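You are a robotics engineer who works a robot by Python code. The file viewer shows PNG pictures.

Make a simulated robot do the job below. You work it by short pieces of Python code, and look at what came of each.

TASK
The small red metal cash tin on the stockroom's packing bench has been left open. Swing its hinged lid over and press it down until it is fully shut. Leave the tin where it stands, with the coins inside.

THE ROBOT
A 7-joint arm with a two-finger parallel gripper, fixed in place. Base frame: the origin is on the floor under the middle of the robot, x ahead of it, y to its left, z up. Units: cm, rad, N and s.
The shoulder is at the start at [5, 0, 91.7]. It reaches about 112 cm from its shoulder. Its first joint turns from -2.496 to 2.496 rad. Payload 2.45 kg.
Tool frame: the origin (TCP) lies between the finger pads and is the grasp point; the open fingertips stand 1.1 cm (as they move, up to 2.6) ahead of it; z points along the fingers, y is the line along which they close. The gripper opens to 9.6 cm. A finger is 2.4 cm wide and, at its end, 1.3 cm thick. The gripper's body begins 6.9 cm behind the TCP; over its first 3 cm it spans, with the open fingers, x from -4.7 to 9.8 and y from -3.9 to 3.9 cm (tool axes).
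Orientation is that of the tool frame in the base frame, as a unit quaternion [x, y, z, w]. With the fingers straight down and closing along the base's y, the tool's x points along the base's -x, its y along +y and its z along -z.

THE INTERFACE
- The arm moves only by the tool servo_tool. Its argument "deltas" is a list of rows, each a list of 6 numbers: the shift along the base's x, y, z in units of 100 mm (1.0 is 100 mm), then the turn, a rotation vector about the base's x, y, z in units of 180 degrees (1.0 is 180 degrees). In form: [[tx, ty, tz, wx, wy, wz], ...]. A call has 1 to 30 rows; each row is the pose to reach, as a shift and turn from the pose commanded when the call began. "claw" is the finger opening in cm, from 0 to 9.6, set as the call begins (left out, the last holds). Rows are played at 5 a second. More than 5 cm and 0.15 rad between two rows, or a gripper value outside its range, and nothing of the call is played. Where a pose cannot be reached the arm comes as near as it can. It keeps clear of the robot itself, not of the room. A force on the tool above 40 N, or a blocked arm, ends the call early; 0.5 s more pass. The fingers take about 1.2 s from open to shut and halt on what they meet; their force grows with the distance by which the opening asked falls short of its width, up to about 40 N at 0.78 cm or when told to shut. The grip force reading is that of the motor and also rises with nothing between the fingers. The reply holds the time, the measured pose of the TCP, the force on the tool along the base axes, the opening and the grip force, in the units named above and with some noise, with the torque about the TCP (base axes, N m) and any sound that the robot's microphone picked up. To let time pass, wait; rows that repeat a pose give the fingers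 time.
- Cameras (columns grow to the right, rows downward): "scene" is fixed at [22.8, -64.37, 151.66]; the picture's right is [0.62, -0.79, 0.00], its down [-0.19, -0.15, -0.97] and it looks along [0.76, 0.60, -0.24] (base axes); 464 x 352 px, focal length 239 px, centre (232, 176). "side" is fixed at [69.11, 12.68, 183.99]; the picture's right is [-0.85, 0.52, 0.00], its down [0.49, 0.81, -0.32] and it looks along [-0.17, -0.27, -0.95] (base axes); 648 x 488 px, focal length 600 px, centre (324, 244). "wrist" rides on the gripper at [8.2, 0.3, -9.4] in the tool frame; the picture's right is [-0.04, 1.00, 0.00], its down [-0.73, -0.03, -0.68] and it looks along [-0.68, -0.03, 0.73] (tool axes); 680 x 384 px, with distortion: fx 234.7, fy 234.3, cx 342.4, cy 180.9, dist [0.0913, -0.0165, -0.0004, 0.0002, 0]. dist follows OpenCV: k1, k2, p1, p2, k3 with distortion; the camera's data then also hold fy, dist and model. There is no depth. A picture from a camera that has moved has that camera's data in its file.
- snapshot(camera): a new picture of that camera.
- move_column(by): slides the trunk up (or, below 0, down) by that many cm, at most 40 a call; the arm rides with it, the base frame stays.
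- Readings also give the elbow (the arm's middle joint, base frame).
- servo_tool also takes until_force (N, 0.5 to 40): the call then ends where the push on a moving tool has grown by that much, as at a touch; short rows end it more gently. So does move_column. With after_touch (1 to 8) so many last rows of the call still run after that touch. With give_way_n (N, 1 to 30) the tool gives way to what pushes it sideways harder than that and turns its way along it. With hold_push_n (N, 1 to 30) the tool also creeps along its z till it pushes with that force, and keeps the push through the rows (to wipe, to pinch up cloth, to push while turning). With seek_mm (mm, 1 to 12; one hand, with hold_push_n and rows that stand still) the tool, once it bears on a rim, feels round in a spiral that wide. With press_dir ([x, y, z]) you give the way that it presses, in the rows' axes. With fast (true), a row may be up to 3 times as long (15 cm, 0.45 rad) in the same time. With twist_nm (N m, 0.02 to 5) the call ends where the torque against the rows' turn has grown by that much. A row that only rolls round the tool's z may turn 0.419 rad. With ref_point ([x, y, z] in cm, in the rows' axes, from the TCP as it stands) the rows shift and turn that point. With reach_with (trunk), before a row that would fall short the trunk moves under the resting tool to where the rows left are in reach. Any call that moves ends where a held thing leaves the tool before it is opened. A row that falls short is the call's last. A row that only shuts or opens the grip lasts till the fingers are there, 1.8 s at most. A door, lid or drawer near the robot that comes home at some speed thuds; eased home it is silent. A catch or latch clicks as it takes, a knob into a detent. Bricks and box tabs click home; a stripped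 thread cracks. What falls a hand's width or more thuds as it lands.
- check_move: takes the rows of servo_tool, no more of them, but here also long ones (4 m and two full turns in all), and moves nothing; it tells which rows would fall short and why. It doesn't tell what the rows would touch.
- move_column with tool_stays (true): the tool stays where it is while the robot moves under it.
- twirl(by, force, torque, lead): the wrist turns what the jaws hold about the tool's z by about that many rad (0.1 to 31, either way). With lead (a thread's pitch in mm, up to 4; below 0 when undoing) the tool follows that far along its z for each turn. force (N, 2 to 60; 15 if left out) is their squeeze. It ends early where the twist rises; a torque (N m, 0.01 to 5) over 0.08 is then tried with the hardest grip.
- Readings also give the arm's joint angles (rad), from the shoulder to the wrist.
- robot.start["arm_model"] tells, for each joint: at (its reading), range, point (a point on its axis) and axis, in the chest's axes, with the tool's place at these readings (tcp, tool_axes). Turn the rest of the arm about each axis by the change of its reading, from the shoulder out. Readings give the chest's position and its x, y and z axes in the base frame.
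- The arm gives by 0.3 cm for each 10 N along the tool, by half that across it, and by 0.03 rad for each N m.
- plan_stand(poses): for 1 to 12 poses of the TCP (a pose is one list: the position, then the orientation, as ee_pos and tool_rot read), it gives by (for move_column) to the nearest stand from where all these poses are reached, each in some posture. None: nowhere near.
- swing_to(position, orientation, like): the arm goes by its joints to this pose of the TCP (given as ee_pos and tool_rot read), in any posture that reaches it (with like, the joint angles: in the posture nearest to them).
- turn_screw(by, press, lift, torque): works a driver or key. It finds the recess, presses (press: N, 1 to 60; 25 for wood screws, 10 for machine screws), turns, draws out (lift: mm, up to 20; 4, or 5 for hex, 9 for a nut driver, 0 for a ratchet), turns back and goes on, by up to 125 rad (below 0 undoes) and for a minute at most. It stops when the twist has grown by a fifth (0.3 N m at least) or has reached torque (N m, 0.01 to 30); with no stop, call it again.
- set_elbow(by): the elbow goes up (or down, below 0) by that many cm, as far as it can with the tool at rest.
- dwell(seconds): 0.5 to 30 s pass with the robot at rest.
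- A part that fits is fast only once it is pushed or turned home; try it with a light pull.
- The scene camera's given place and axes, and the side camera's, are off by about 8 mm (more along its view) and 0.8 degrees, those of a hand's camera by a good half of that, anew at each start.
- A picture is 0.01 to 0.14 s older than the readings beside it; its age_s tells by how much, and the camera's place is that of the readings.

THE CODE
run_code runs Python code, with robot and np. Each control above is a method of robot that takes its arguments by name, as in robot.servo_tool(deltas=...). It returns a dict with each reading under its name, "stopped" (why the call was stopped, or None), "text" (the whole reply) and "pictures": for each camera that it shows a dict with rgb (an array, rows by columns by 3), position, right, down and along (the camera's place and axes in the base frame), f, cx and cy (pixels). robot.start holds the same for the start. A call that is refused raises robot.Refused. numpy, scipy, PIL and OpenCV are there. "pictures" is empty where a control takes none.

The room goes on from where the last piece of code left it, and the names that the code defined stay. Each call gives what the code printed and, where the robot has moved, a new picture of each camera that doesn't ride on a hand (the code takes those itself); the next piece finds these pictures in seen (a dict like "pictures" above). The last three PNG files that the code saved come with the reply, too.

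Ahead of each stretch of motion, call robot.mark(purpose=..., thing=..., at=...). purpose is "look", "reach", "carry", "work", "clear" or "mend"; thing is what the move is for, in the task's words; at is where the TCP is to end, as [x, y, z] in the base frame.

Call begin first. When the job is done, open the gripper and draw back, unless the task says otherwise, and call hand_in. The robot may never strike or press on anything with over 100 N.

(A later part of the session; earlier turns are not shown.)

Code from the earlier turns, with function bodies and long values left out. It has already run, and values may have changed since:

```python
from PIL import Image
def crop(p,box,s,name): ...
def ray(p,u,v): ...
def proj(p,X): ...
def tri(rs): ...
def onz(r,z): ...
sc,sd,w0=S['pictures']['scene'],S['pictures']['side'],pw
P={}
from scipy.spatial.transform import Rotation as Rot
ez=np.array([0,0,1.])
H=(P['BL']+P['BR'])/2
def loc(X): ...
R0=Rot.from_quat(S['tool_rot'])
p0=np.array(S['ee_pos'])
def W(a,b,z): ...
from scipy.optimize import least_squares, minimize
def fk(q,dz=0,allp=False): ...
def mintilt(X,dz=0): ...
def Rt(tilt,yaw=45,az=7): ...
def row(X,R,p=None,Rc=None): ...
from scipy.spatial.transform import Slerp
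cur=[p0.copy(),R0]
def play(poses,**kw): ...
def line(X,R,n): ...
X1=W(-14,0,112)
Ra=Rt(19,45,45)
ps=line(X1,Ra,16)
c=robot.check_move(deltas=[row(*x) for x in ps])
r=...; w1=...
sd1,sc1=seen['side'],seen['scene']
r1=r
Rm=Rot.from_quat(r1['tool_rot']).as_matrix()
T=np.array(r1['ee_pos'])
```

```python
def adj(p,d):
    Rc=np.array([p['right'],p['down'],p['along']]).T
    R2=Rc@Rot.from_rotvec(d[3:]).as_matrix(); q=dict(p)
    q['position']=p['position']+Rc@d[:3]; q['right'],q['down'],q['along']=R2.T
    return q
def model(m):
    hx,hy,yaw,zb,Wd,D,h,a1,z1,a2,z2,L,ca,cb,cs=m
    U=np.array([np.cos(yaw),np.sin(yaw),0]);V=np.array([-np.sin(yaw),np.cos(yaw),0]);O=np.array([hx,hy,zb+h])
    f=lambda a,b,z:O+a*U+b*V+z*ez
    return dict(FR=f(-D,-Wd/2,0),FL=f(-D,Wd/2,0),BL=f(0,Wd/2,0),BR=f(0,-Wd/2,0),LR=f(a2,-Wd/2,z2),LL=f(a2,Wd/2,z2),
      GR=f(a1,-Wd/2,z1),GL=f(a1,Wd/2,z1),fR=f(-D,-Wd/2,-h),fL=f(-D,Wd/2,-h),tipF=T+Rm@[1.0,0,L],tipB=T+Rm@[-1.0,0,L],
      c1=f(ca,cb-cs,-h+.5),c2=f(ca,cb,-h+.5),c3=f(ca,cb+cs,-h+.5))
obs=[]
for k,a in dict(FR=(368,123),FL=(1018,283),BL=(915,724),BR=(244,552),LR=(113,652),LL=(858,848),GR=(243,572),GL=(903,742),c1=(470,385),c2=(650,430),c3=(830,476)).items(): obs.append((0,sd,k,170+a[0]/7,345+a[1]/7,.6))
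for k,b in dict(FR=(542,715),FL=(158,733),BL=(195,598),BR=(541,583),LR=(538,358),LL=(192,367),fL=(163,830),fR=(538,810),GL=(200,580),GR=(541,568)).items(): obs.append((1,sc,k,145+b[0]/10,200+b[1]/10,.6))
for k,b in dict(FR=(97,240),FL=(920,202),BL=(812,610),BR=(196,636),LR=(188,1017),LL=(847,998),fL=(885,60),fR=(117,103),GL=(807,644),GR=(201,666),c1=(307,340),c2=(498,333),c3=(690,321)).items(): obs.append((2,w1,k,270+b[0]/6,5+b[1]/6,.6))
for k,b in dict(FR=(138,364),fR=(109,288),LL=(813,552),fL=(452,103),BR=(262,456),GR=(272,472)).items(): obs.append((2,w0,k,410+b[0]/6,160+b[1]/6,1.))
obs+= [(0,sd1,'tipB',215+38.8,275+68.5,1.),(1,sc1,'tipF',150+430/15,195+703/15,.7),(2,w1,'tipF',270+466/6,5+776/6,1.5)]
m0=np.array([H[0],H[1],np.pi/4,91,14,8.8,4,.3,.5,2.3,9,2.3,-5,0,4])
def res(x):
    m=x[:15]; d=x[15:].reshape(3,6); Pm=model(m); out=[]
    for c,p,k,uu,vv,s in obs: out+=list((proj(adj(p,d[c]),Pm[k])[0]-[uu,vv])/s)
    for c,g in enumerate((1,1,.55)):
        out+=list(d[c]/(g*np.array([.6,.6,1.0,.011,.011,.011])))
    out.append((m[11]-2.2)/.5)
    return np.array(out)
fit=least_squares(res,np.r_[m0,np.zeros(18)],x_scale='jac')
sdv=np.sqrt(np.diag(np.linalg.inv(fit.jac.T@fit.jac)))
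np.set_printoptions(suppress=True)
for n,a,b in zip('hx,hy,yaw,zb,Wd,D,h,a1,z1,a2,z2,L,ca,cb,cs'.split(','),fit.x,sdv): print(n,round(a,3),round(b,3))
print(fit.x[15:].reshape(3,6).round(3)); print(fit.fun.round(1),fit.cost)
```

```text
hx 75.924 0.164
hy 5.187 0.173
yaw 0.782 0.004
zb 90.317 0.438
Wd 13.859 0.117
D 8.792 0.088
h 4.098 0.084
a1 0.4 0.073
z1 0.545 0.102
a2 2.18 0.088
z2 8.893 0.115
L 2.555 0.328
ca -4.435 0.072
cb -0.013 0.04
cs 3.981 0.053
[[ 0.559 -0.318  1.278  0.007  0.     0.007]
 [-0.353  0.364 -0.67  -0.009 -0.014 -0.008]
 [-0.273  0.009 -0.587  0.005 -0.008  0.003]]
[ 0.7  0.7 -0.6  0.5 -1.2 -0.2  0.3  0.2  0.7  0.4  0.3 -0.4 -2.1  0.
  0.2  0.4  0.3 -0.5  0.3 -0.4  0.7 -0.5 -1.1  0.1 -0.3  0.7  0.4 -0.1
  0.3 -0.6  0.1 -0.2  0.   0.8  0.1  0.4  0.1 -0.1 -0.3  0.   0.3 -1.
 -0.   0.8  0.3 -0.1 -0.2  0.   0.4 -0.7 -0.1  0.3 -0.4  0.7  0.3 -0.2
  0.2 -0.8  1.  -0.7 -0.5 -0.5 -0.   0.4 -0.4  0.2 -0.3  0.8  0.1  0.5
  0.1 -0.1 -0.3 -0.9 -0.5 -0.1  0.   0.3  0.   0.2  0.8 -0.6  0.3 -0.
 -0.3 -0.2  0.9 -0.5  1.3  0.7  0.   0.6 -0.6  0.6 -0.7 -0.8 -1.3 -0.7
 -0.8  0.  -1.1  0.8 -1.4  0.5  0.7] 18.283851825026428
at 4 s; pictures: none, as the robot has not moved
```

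```python
from scipy.interpolate import CubicSpline
mf=fit.x[:15]; dcam=fit.x[15:].reshape(3,6); PM=model(mf)
H=np.array([mf[0],mf[1],mf[3]+mf[6]]); ZR=H[2]; L=2.55
def tcp_for(th,t,r,gap=0):
    th_,t_=np.radians(th),np.radians(t)
    e=np.array([-np.cos(th_),np.sin(th_)]); n=np.array([np.sin(th_),np.cos(th_)]); h=np.array([.4,.15])
    zt=np.array([np.sin(t_),-np.cos(t_)]); xt=np.array([-np.cos(t_),-np.sin(t_)])
    C=h+9.2*e+(.25+gap)*n+(9.2-r)*zt if th>90-t else h+r*e+(.25+gap)*n
    Q=C-L*zt-1.1*xt
    return W(Q[0],0,ZR+Q[1]),Rt(t,45,45)
def tl(th): return np.interp(th,[0,20,45,75,102],[0,2,7,16,24])
def rr(th): return np.interp(th,[0,70,102],[7.9,7.0,6.8])
l0=loc(cur[0]); Xb,Rb=tcp_for(102,24,6.8,1.3); lb=loc(Xb); print(l0,lb)
K=np.array([list(l0)+[19],[-4,-.35,110.7,21.5],[1.8,-.05,109.3,23.5],[4.5,0,107.5,24],[5.1,0,105.4,24],list(lb)+[24]])
sl=np.r_[0,np.cumsum(np.linalg.norm(np.diff(K[:,:3],axis=0),axis=1))]; cs=CubicSpline(sl/sl[-1],K,bc_type='natural')
ps=[]
for i in range(1,16):
    s=i/15; k=cs(s*s*(3-2*s)); ps.append((W(*k[:3]),Rt(k[3],45,45)))
print(np.array([loc(x[0]) for x in ps]))
arc=[tcp_for(th,tl(th),rr(th)) for th in np.linspace(102,0,12)]
print(np.array([loc(x[0]) for x in arc]))
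c=robot.check_move(deltas=[row(*x,*cur) for x in ps+arc]); print(c['text'])
if c['text'].startswith('every'):
    robot.mark(purpose='reach',thing='lid of the red cash tin',at=[float(x) for x in Xb])
    r=play(ps)
    w2=robot.snapshot(camera='wrist')['pictures']['wrist']
    Image.fromarray(w2['rgb']).resize((1360,768),Image.BICUBIC).save('c.png')
    print({k:(proj(adj(w2,dcam[2]),PM[k])[0]*2).round() for k in ('LL','LR','GL','GR','BL','BR')})
```

```text
[-12.44  -0.78 112.  ] [  4.77   0.   103.83]
[[-12.17  -0.77 111.96]
 [-11.4   -0.73 111.85]
 [-10.22  -0.67 111.67]
 [ -8.69  -0.6  111.44]
 [ -6.91  -0.51 111.17]
 [ -4.94  -0.4  110.85]
 [ -2.87  -0.28 110.51]
 [ -0.78  -0.16 110.08]
 [  1.26  -0.07 109.49]
 [  3.16  -0.02 108.68]
 [  4.5    0.   107.49]
 [  5.06   0.   106.05]
 [  5.04  -0.   104.85]
 [  4.85  -0.   104.1 ]
 [  4.77   0.   103.83]]
[[  3.5   -0.   104.1 ]
 [  2.04   0.   104.33]
 [  0.56  -0.   104.33]
 [ -0.89   0.   104.1 ]
 [ -1.87  -0.   103.8 ]
 [ -2.82   0.   103.34]
 [ -3.7    0.   102.69]
 [ -4.52  -0.   101.88]
 [ -5.21   0.   100.92]
 [ -5.77  -0.    99.82]
 [ -6.18  -0.    98.63]
 [ -6.4    0.    97.36]]
every row is in reach
time: 7.1
ee_pos: [79.3, 8.5, 103.62]
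tool_rot: [-0.375, 0.904, 0.077, 0.193]
force: [-0.1, 0.4, -0.6]
torque: [-0.02, 0.01, 0.01]
opening: 0.0
grip_force: 32.5
joint angles: [-0.278, 0.337, 0.182, 0.112, 0.119, 0.457, -0.853]
elbow: [48.71, 1.29, 129.05]
joints allow a turn about the tool's z of: [3.84, -2.094]
trunk travel left (down, up): [-57.7, 6.3]
chest position: [0.01, 0.07, 100.17]
chest axes: [[1.0, 0.0, -0.0001], [0.0, 1.0, -0.0001], [0.0001, 0.0001, 1.0]]
local [  4.73  -0.04 103.62]
{'LL': array([1016.,  270.]), 'LR': array([388., 291.]), 'GL': array([973., -66.]), 'GR': array([412., -32.]), 'BL': array([ 977., -102.]), 'BR': array([406., -66.])}
at 7 s; pictures: scene, side, c.png
```

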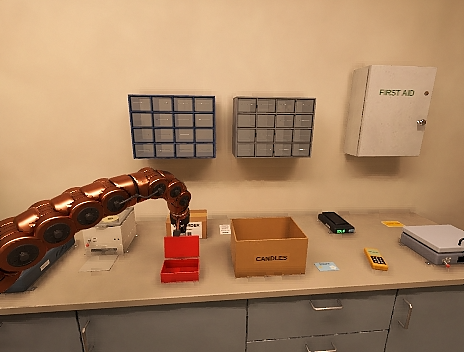

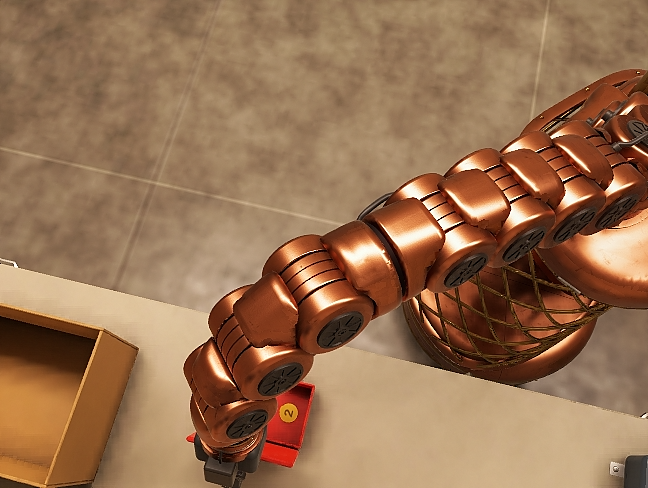

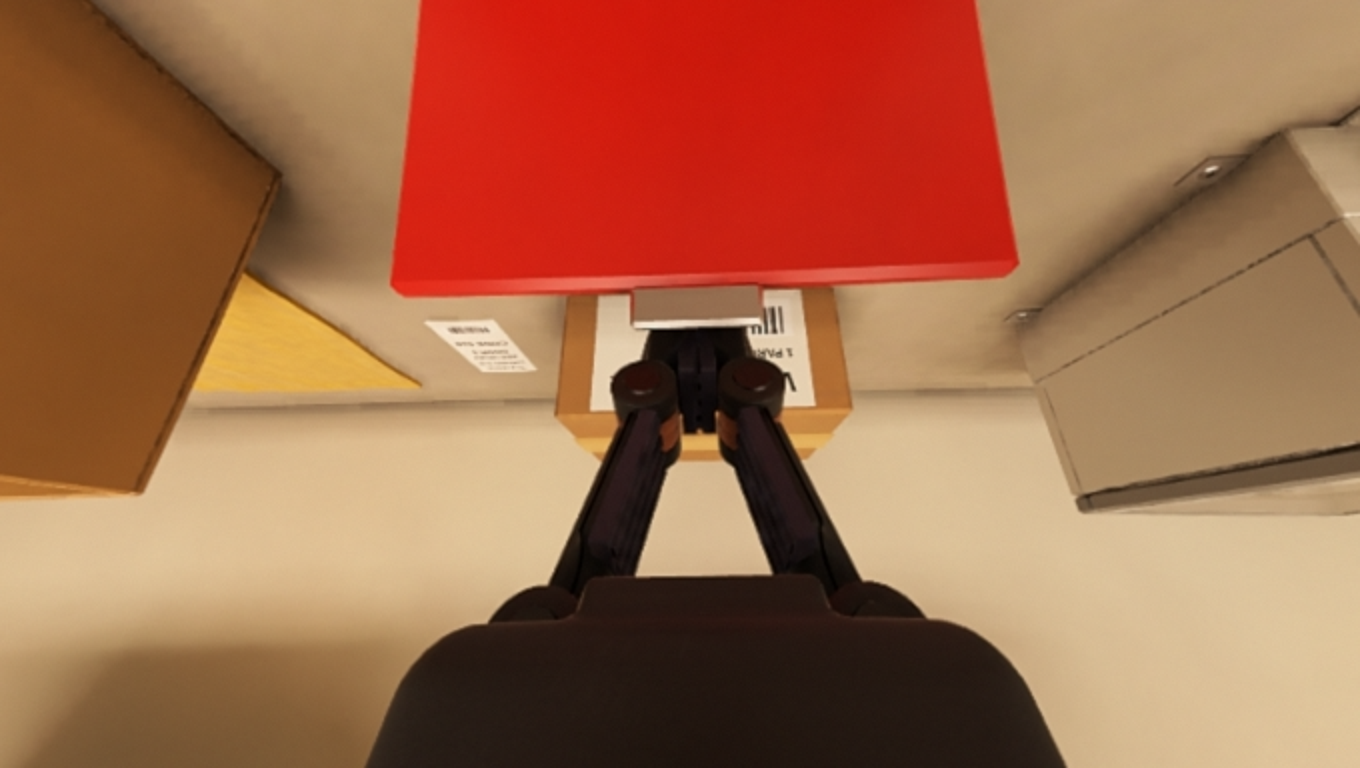

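```python
def rr(th): return np.interp(th,[0,70,102],[8.0,7.4,7.2])
ths=[102,98,93,88,82,76,70,64,59,55]
ps=[tcp_for(102,24,7.0,.7)]+[tcp_for(th,tl(th),rr(th)) for th in ths]
robot.mark(purpose='work',thing='lid of the red cash tin',at=[float(x) for x in tcp_for(0,0,8.0)[0]])
r=play(ps,until_force=8)
w3=robot.snapshot(camera='wrist')['pictures']['wrist']
Image.fromarray(w3['rgb']).resize((1360,768),Image.BICUBIC).save('c.png')
crop(robot.snapshot(camera='scene')['pictures']['scene'],(145,200,235,295),8,'b.png')
crop(robot.snapshot(camera='side')['pictures']['side'],(170,345,330,485),7,'a.png')
```

```text
time: 10.8
ee_pos: [73.71, 3.12, 103.6]
tool_rot: [-0.382, 0.92, 0.036, 0.081]
force: [-0.7, -1.0, 0.6]
torque: [-0.02, 0.02, -0.02]
opening: 0.0
grip_force: 32.0
joint angles: [-0.201, 0.314, 0.138, 0.129, -0.03, 0.513, -0.824]
elbow: [47.23, 0.1, 131.33]
joints allow a turn about the tool's z of: [3.84, -2.094]
trunk travel left (down, up): [-57.7, 6.3]
chest position: [0.01, 0.07, 100.17]
chest axes: [[1.0, 0.0, -0.0001], [0.0, 1.0, -0.0001], [0.0001, 0.0001, 1.0]]
local [ -3.03   0.1  103.6 ]
at 11 s; pictures: scene, side, c.png, b.png, a.png
```

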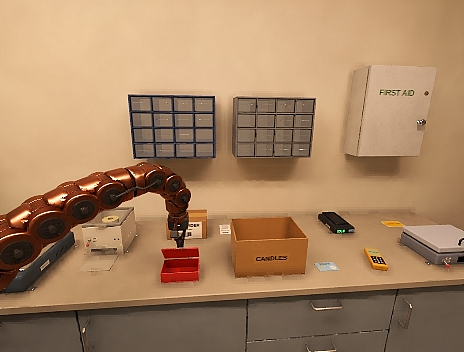

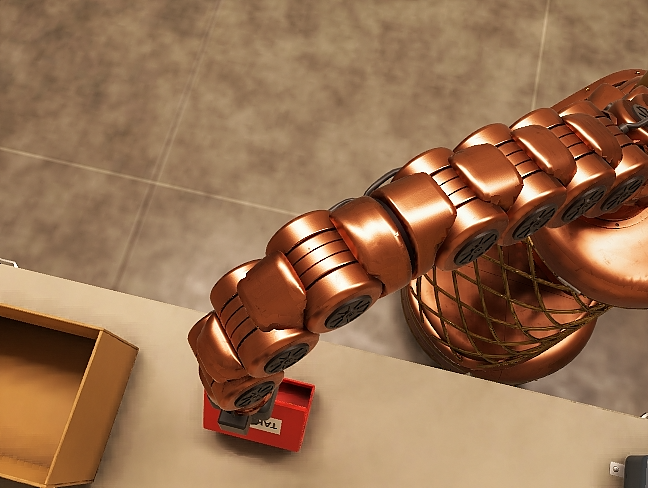

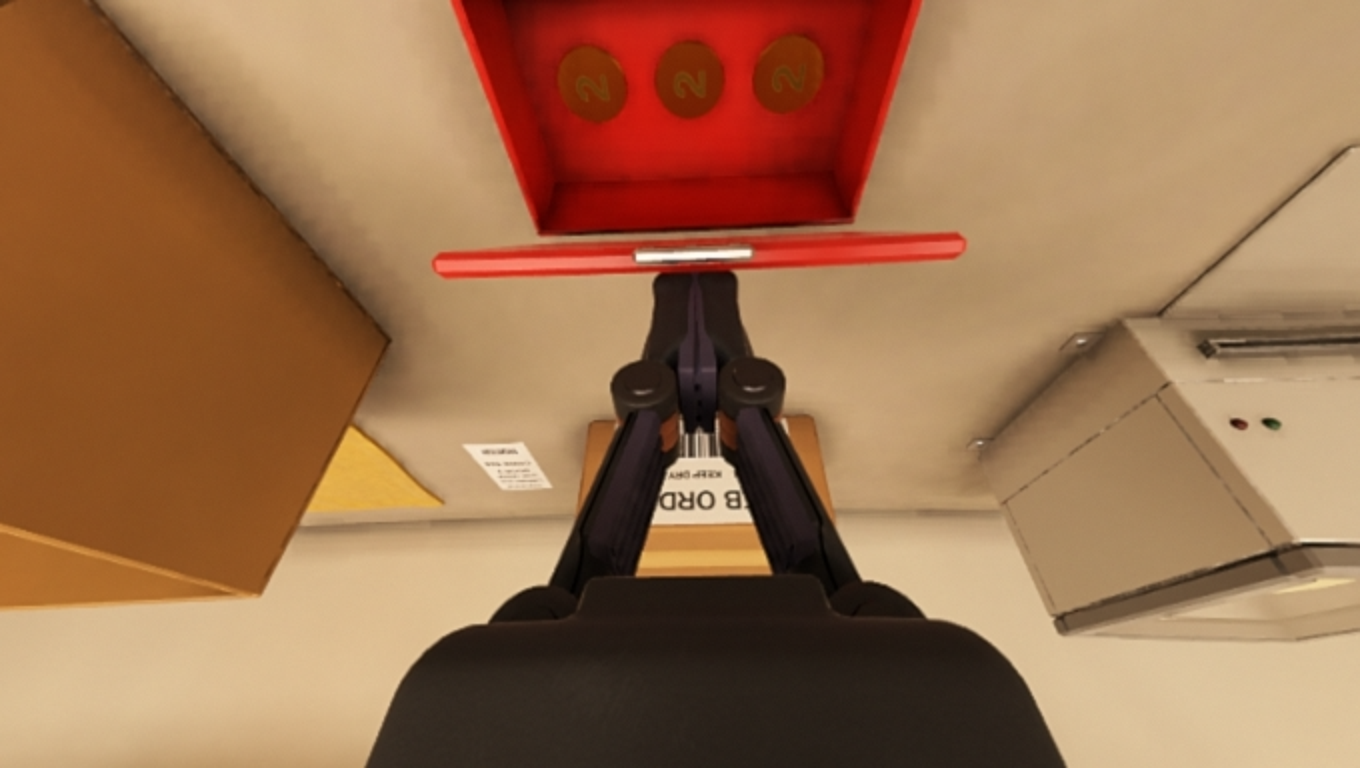

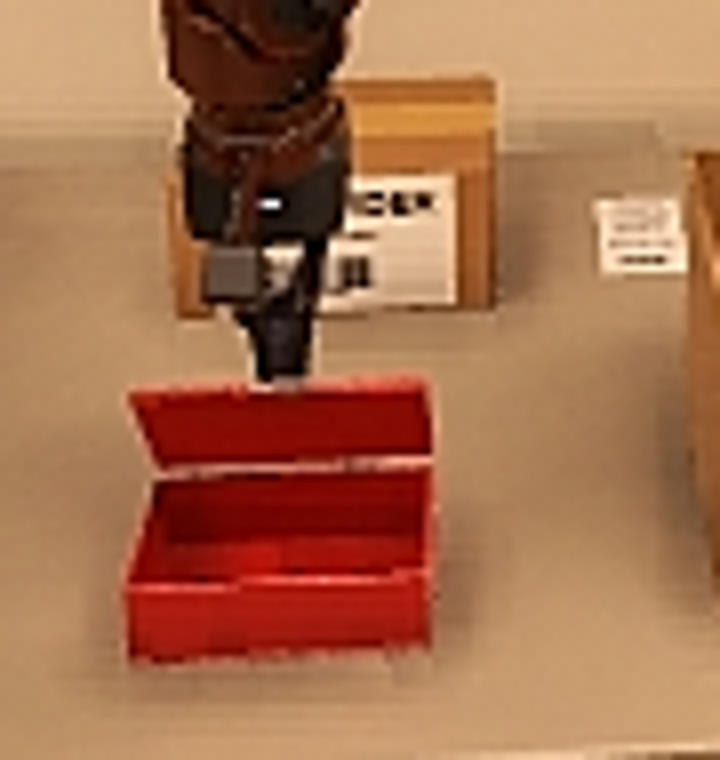

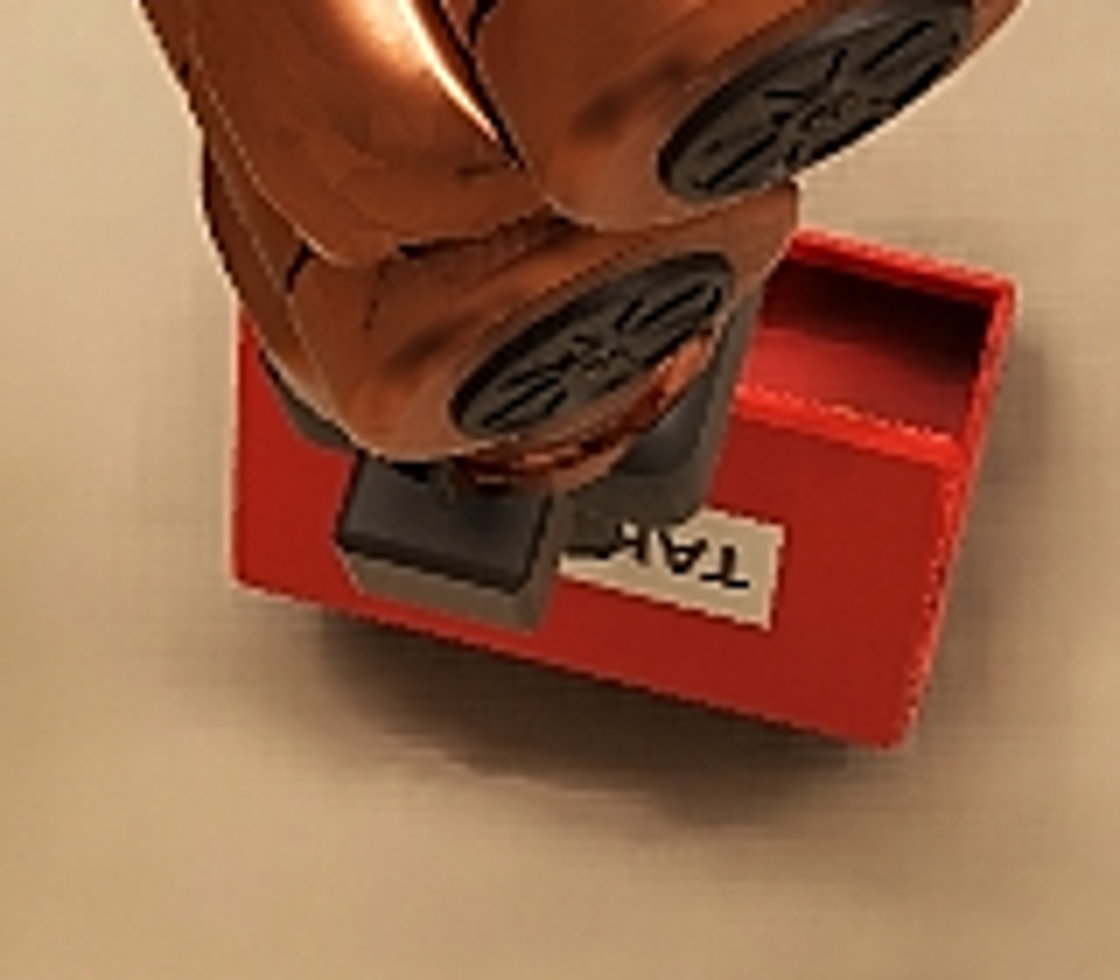

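```python
ths=[51.5,48,44.5,41,37.5,34,30.5,27,23.5,20,16.5,13,10,7.5,5,3,1.5,0]
ps=[tcp_for(th,tl(th),rr(th)) for th in ths]
Xe,Re=ps[-1]
ps+=[(Xe-ez*d,Re) for d in (.15,.3,.45,.6,.75,.9)]
print(robot.check_move(deltas=[row(*x,*cur) for x in ps])['text'])
robot.mark(purpose='work',thing='lid of the red cash tin',at=[float(x) for x in Xe])
r=play(ps,until_force=15)
w4=robot.snapshot(camera='wrist')['pictures']['wrist']
Image.fromarray(w4['rgb']).resize((1360,768),Image.BICUBIC).save('c.png')
crop(robot.snapshot(camera='scene')['pictures']['scene'],(145,200,235,295),8,'b.png')
crop(robot.snapshot(camera='side')['pictures']['side'],(170,345,330,485),7,'a.png')
print({k:(proj(adj(w4,dcam[2]),PM[k]+.4*ez)[0]*2).round() for k in ('FL','FR','BL','BR')})
```

```text
every row is in reach
time: 16.1
ee_pos: [71.37, 0.62, 97.47]
tool_rot: [-0.383, 0.924, -0.001, 0.002]
force: [-0.3, -0.3, 3.1]
torque: [-0.03, 0.04, -0.03]
opening: 0.0
grip_force: 34.5
joint angles: [-0.159, 0.328, 0.103, 0.157, -0.112, 0.506, -0.796]
elbow: [48.66, 0.67, 129.3]
joints allow a turn about the tool's z of: [4.014, -2.269]
trunk travel left (down, up): [-57.7, 6.3]
chest position: [-0.01, 0.07, 100.16]
chest axes: [[1.0, -0.0001, 0.0001], [0.0001, 1.0, -0.0001], [-0.0001, 0.0001, 1.0]]
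heard: click
stopped in row 23: the force on the tool changed by as much as was asked; the commanded pose now lies on the row's line, as far along as the tool got
local [-6.45 -0.01 97.47]
{'FL': array([952., 211.]), 'FR': array([449., 230.]), 'BL': array([874., 421.]), 'BR': array([532., 428.])}
at 16 s; pictures: scene, side, c.png, b.png, a.png
```

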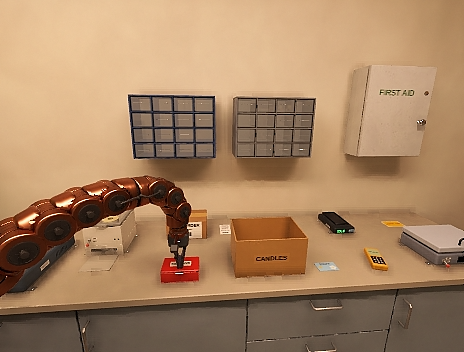

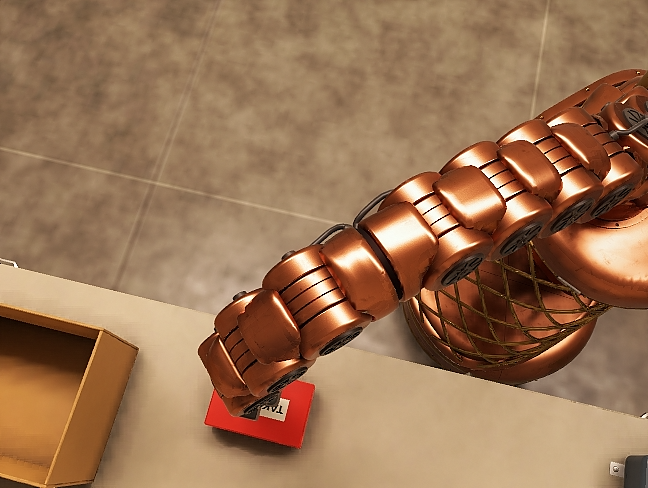

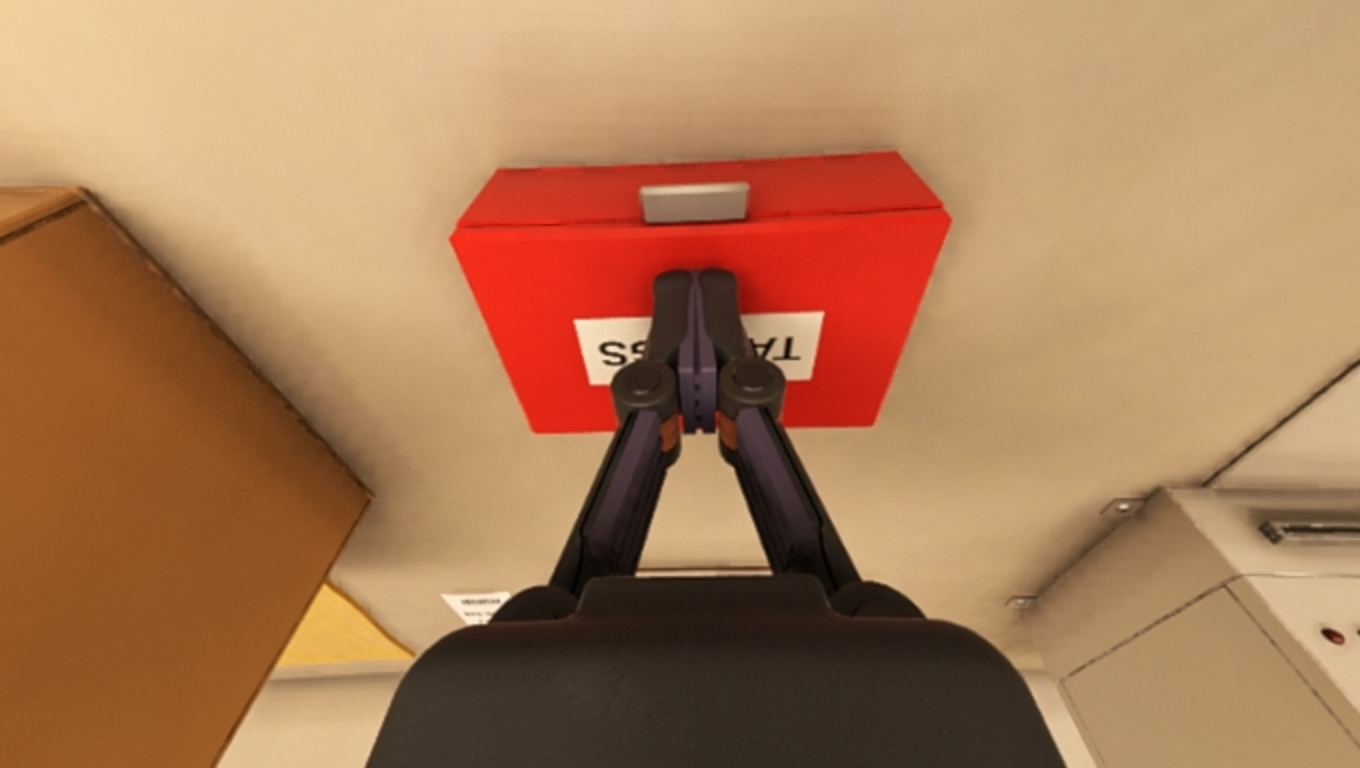

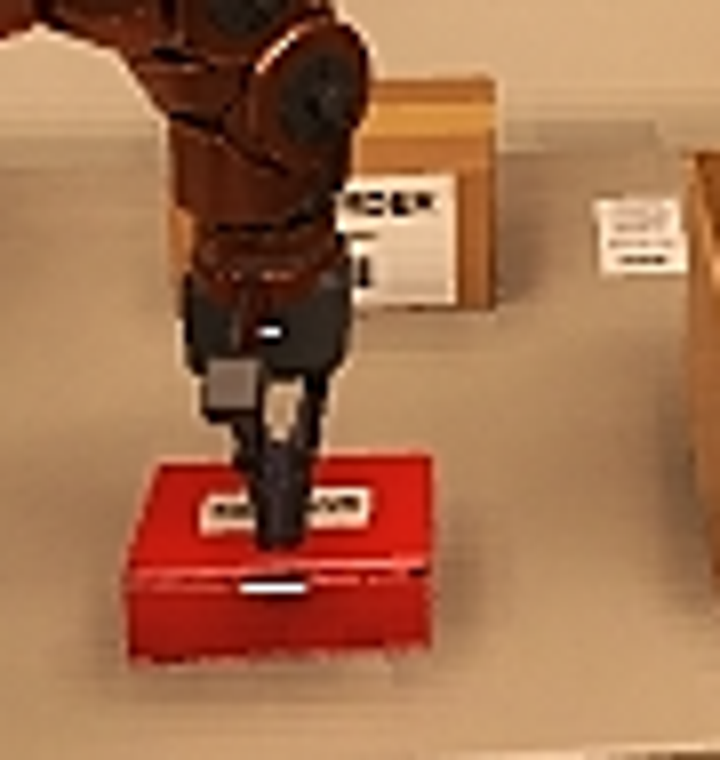

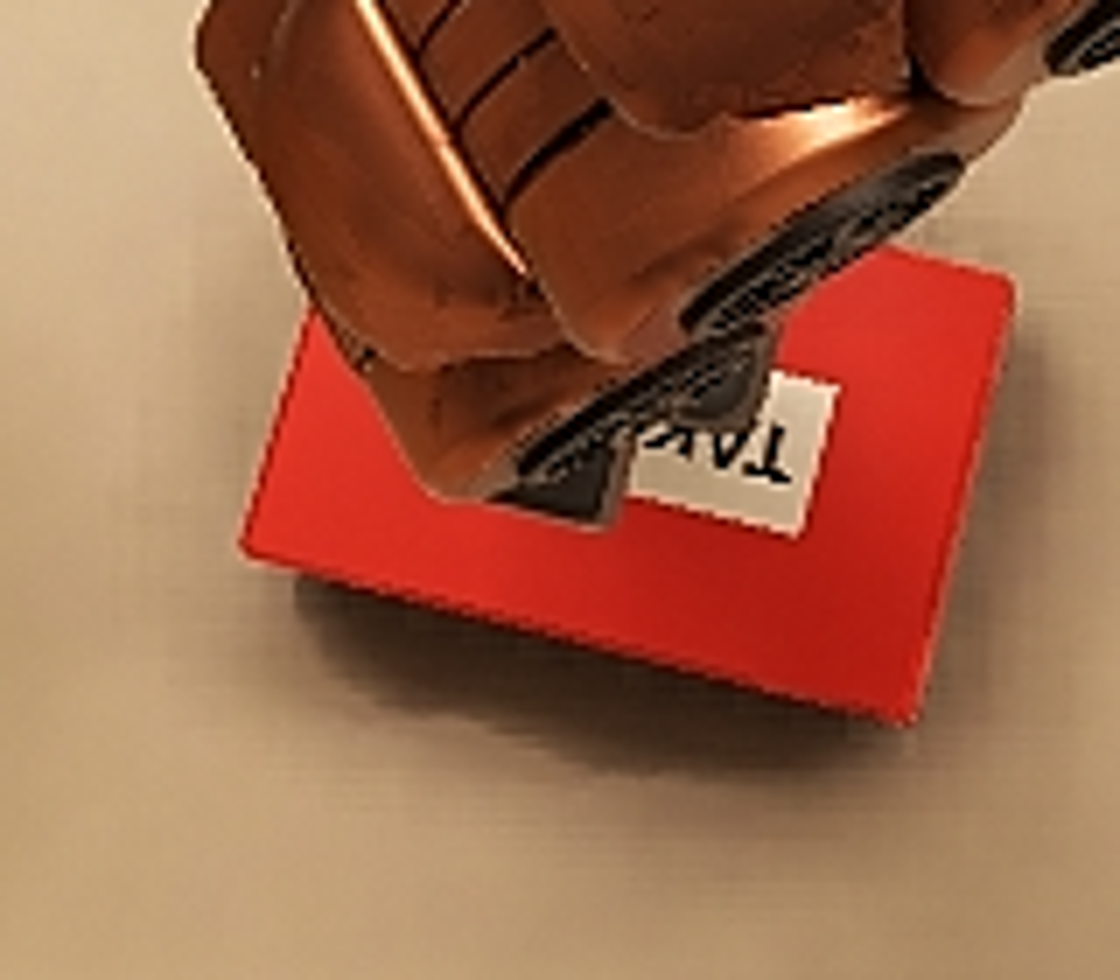

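```python
crop(w4,(215,65,485,150),5,'a.png')
wa=adj(w4,dcam[2])
# lid-top corners: solve each edge's height from the known lid width
for n,(a,b) in {'front':((451,239),(951,219)),'back':((533,433),(874,425))}.items():
    ra,rb=ray(wa,a[0]/2,a[1]/2),ray(wa,b[0]/2,b[1]/2)
    z=least_squares(lambda z:np.linalg.norm(onz(ra,z[0])-onz(rb,z[0]))-mf[4],[95]).x[0]
    print(n,round(z,2),loc(onz(ra,z)),loc(onz(rb,z)))
```

```text
front 94.91 [-8.58 -6.89 94.91] [-8.57  6.97 94.91]
back 94.89 [ 0.18 -6.93 94.89] [ 0.17  6.93 94.89]
at 16 s; pictures: a.png
```

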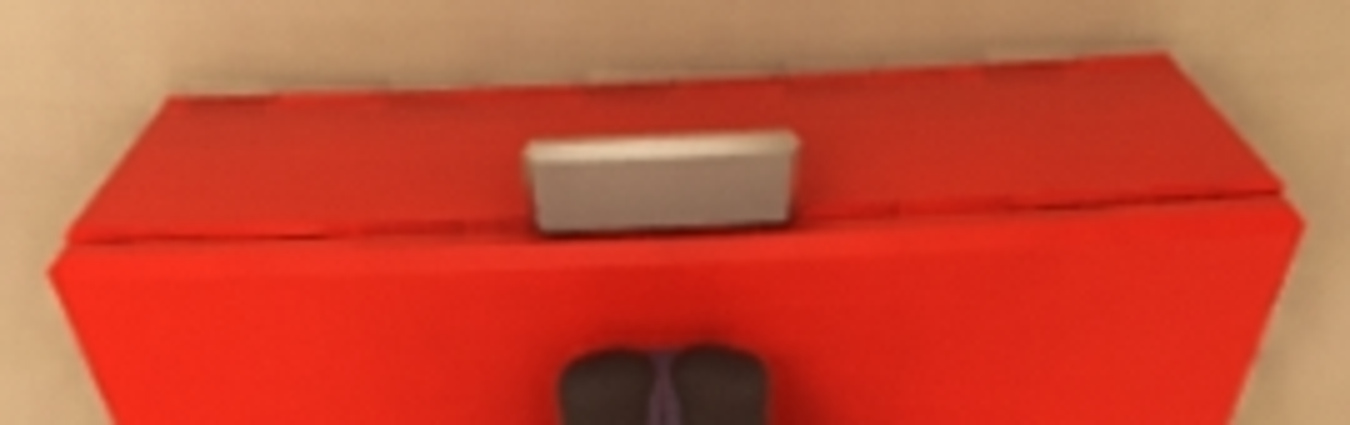

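```python
A=cur[0].copy(); B=A+ez*9; Cc=W(-19,0,113)
ps=[]
for i in range(1,11):
    s=i/10; s=.4*s+.6*s*s*(3-2*s); ps.append(((1-s)**2*A+2*s*(1-s)*B+s*s*Cc,cur[1]))
c=robot.check_move(deltas=[row(*x,*cur) for x in ps]); print(c['text'])
if c['text'].startswith('every'):
    robot.mark(purpose='clear',thing='red cash tin',at=[float(x) for x in Cc])
    r=play(ps,claw=9.6)
    w5=robot.snapshot(camera='wrist')['pictures']['wrist']
    crop(w5,(220,40,480,220),5,'c.png')
    crop(robot.snapshot(camera='scene')['pictures']['scene'],(145,200,235,295),8,'b.png')
    crop(robot.snapshot(camera='side')['pictures']['side'],(170,345,330,485),7,'a.png')
```

```text
every row is in reach
time: 18.4
ee_pos: [62.41, -8.46, 112.92]
tool_rot: [-0.384, 0.924, -0.003, 0.001]
force: [-0.1, -0.6, -0.7]
torque: [0.0, 0.01, 0.03]
opening: 9.57
grip_force: 0.1
joint angles: [-0.049, 0.216, 0.119, 0.183, -0.195, 0.579, -0.918]
elbow: [39.35, -5.31, 140.31]
joints allow a turn about the tool's z of: [3.84, -2.094]
trunk travel left (down, up): [-57.7, 6.3]
chest position: [0.0, 0.07, 100.17]
chest axes: [[1.0, 0.0, 0.0], [0.0, 1.0, -0.0001], [0.0, 0.0001, 1.0]]
local [-19.21  -0.09 112.92]
at 18 s; pictures: scene, side, c.png, b.png, a.png
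```

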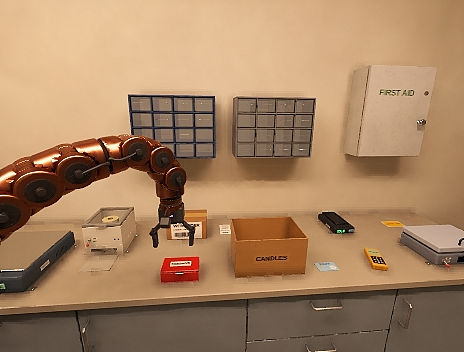

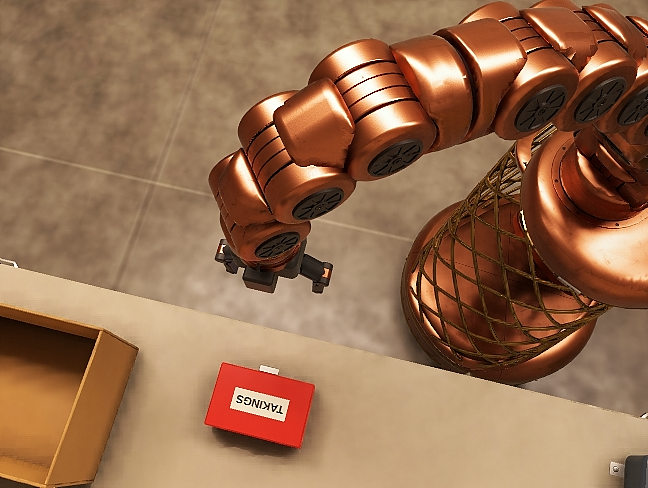

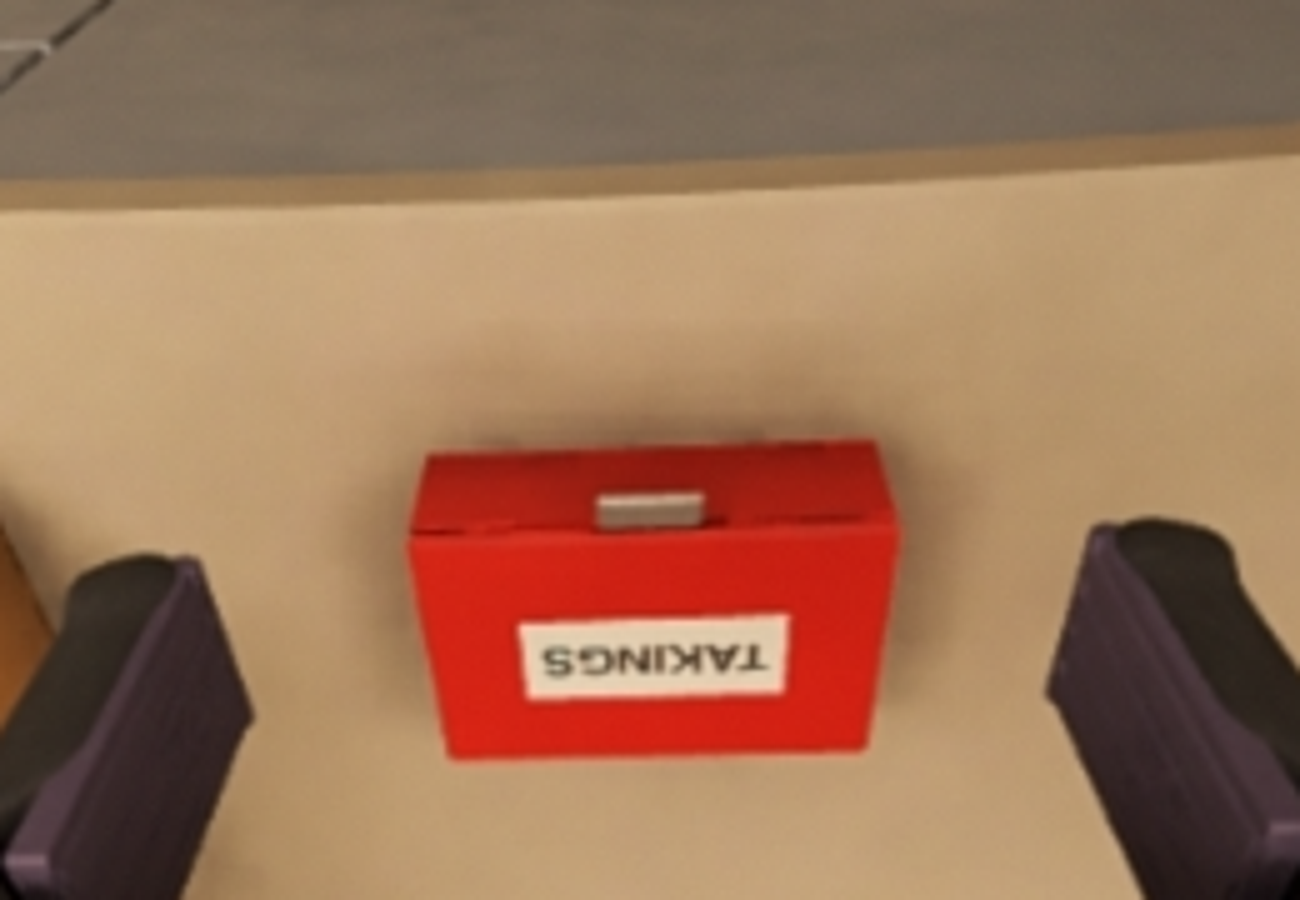

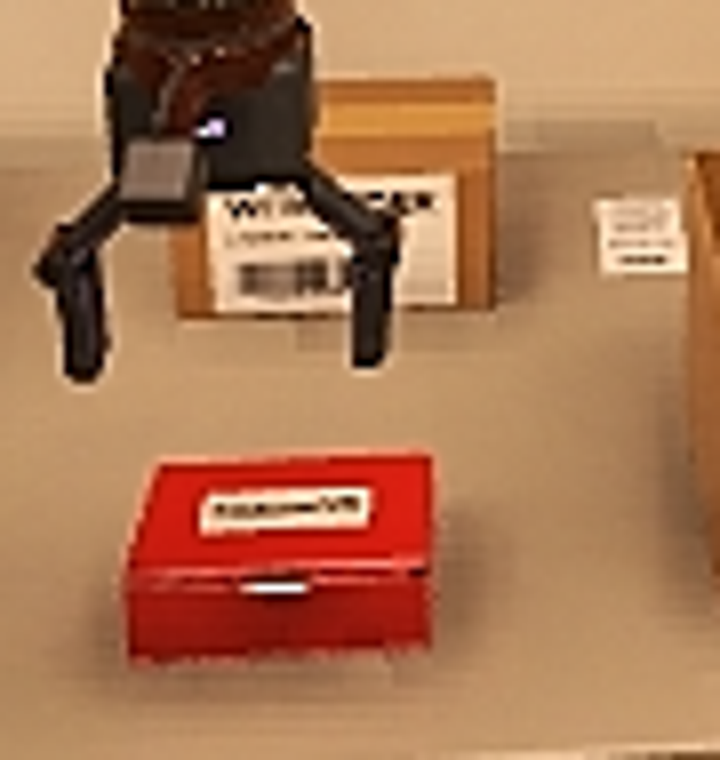

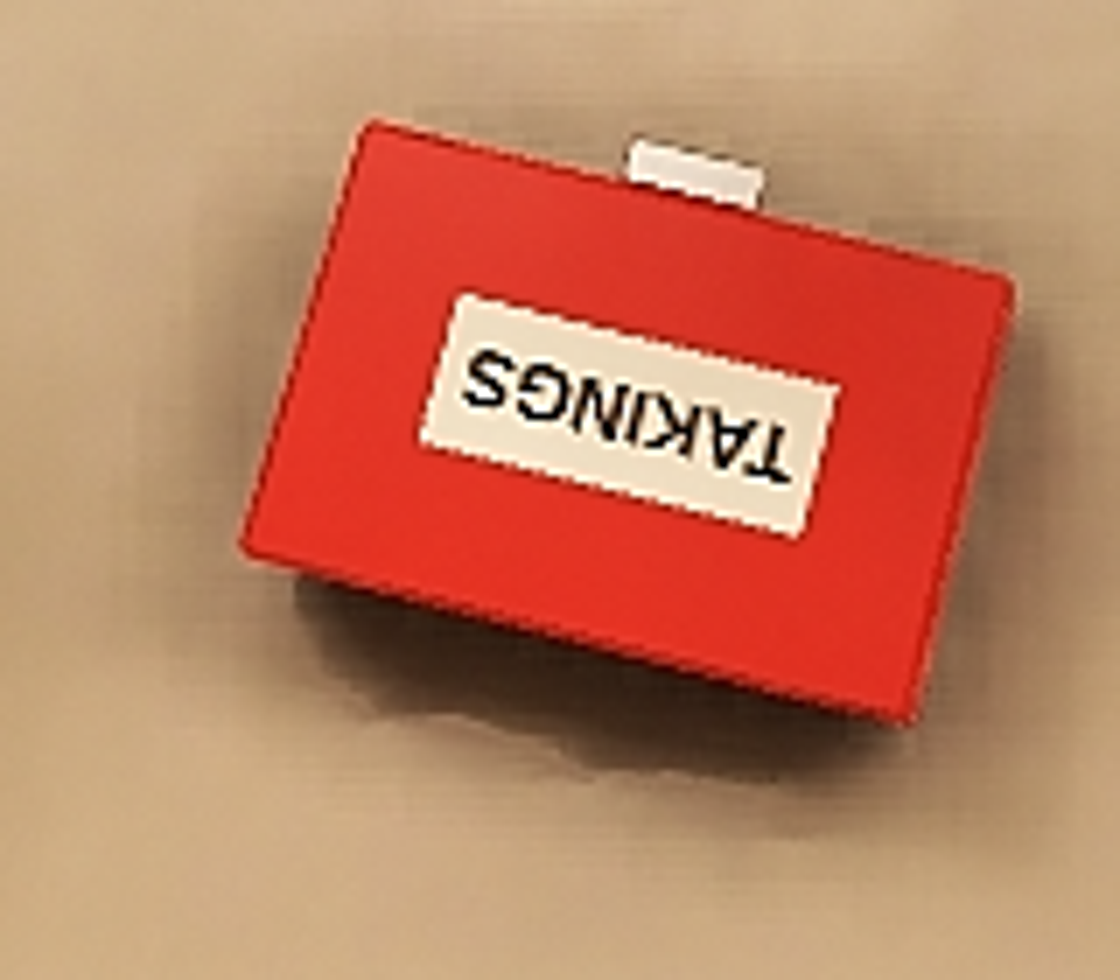

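Request:
hand_in()

```text
Handed in.
```

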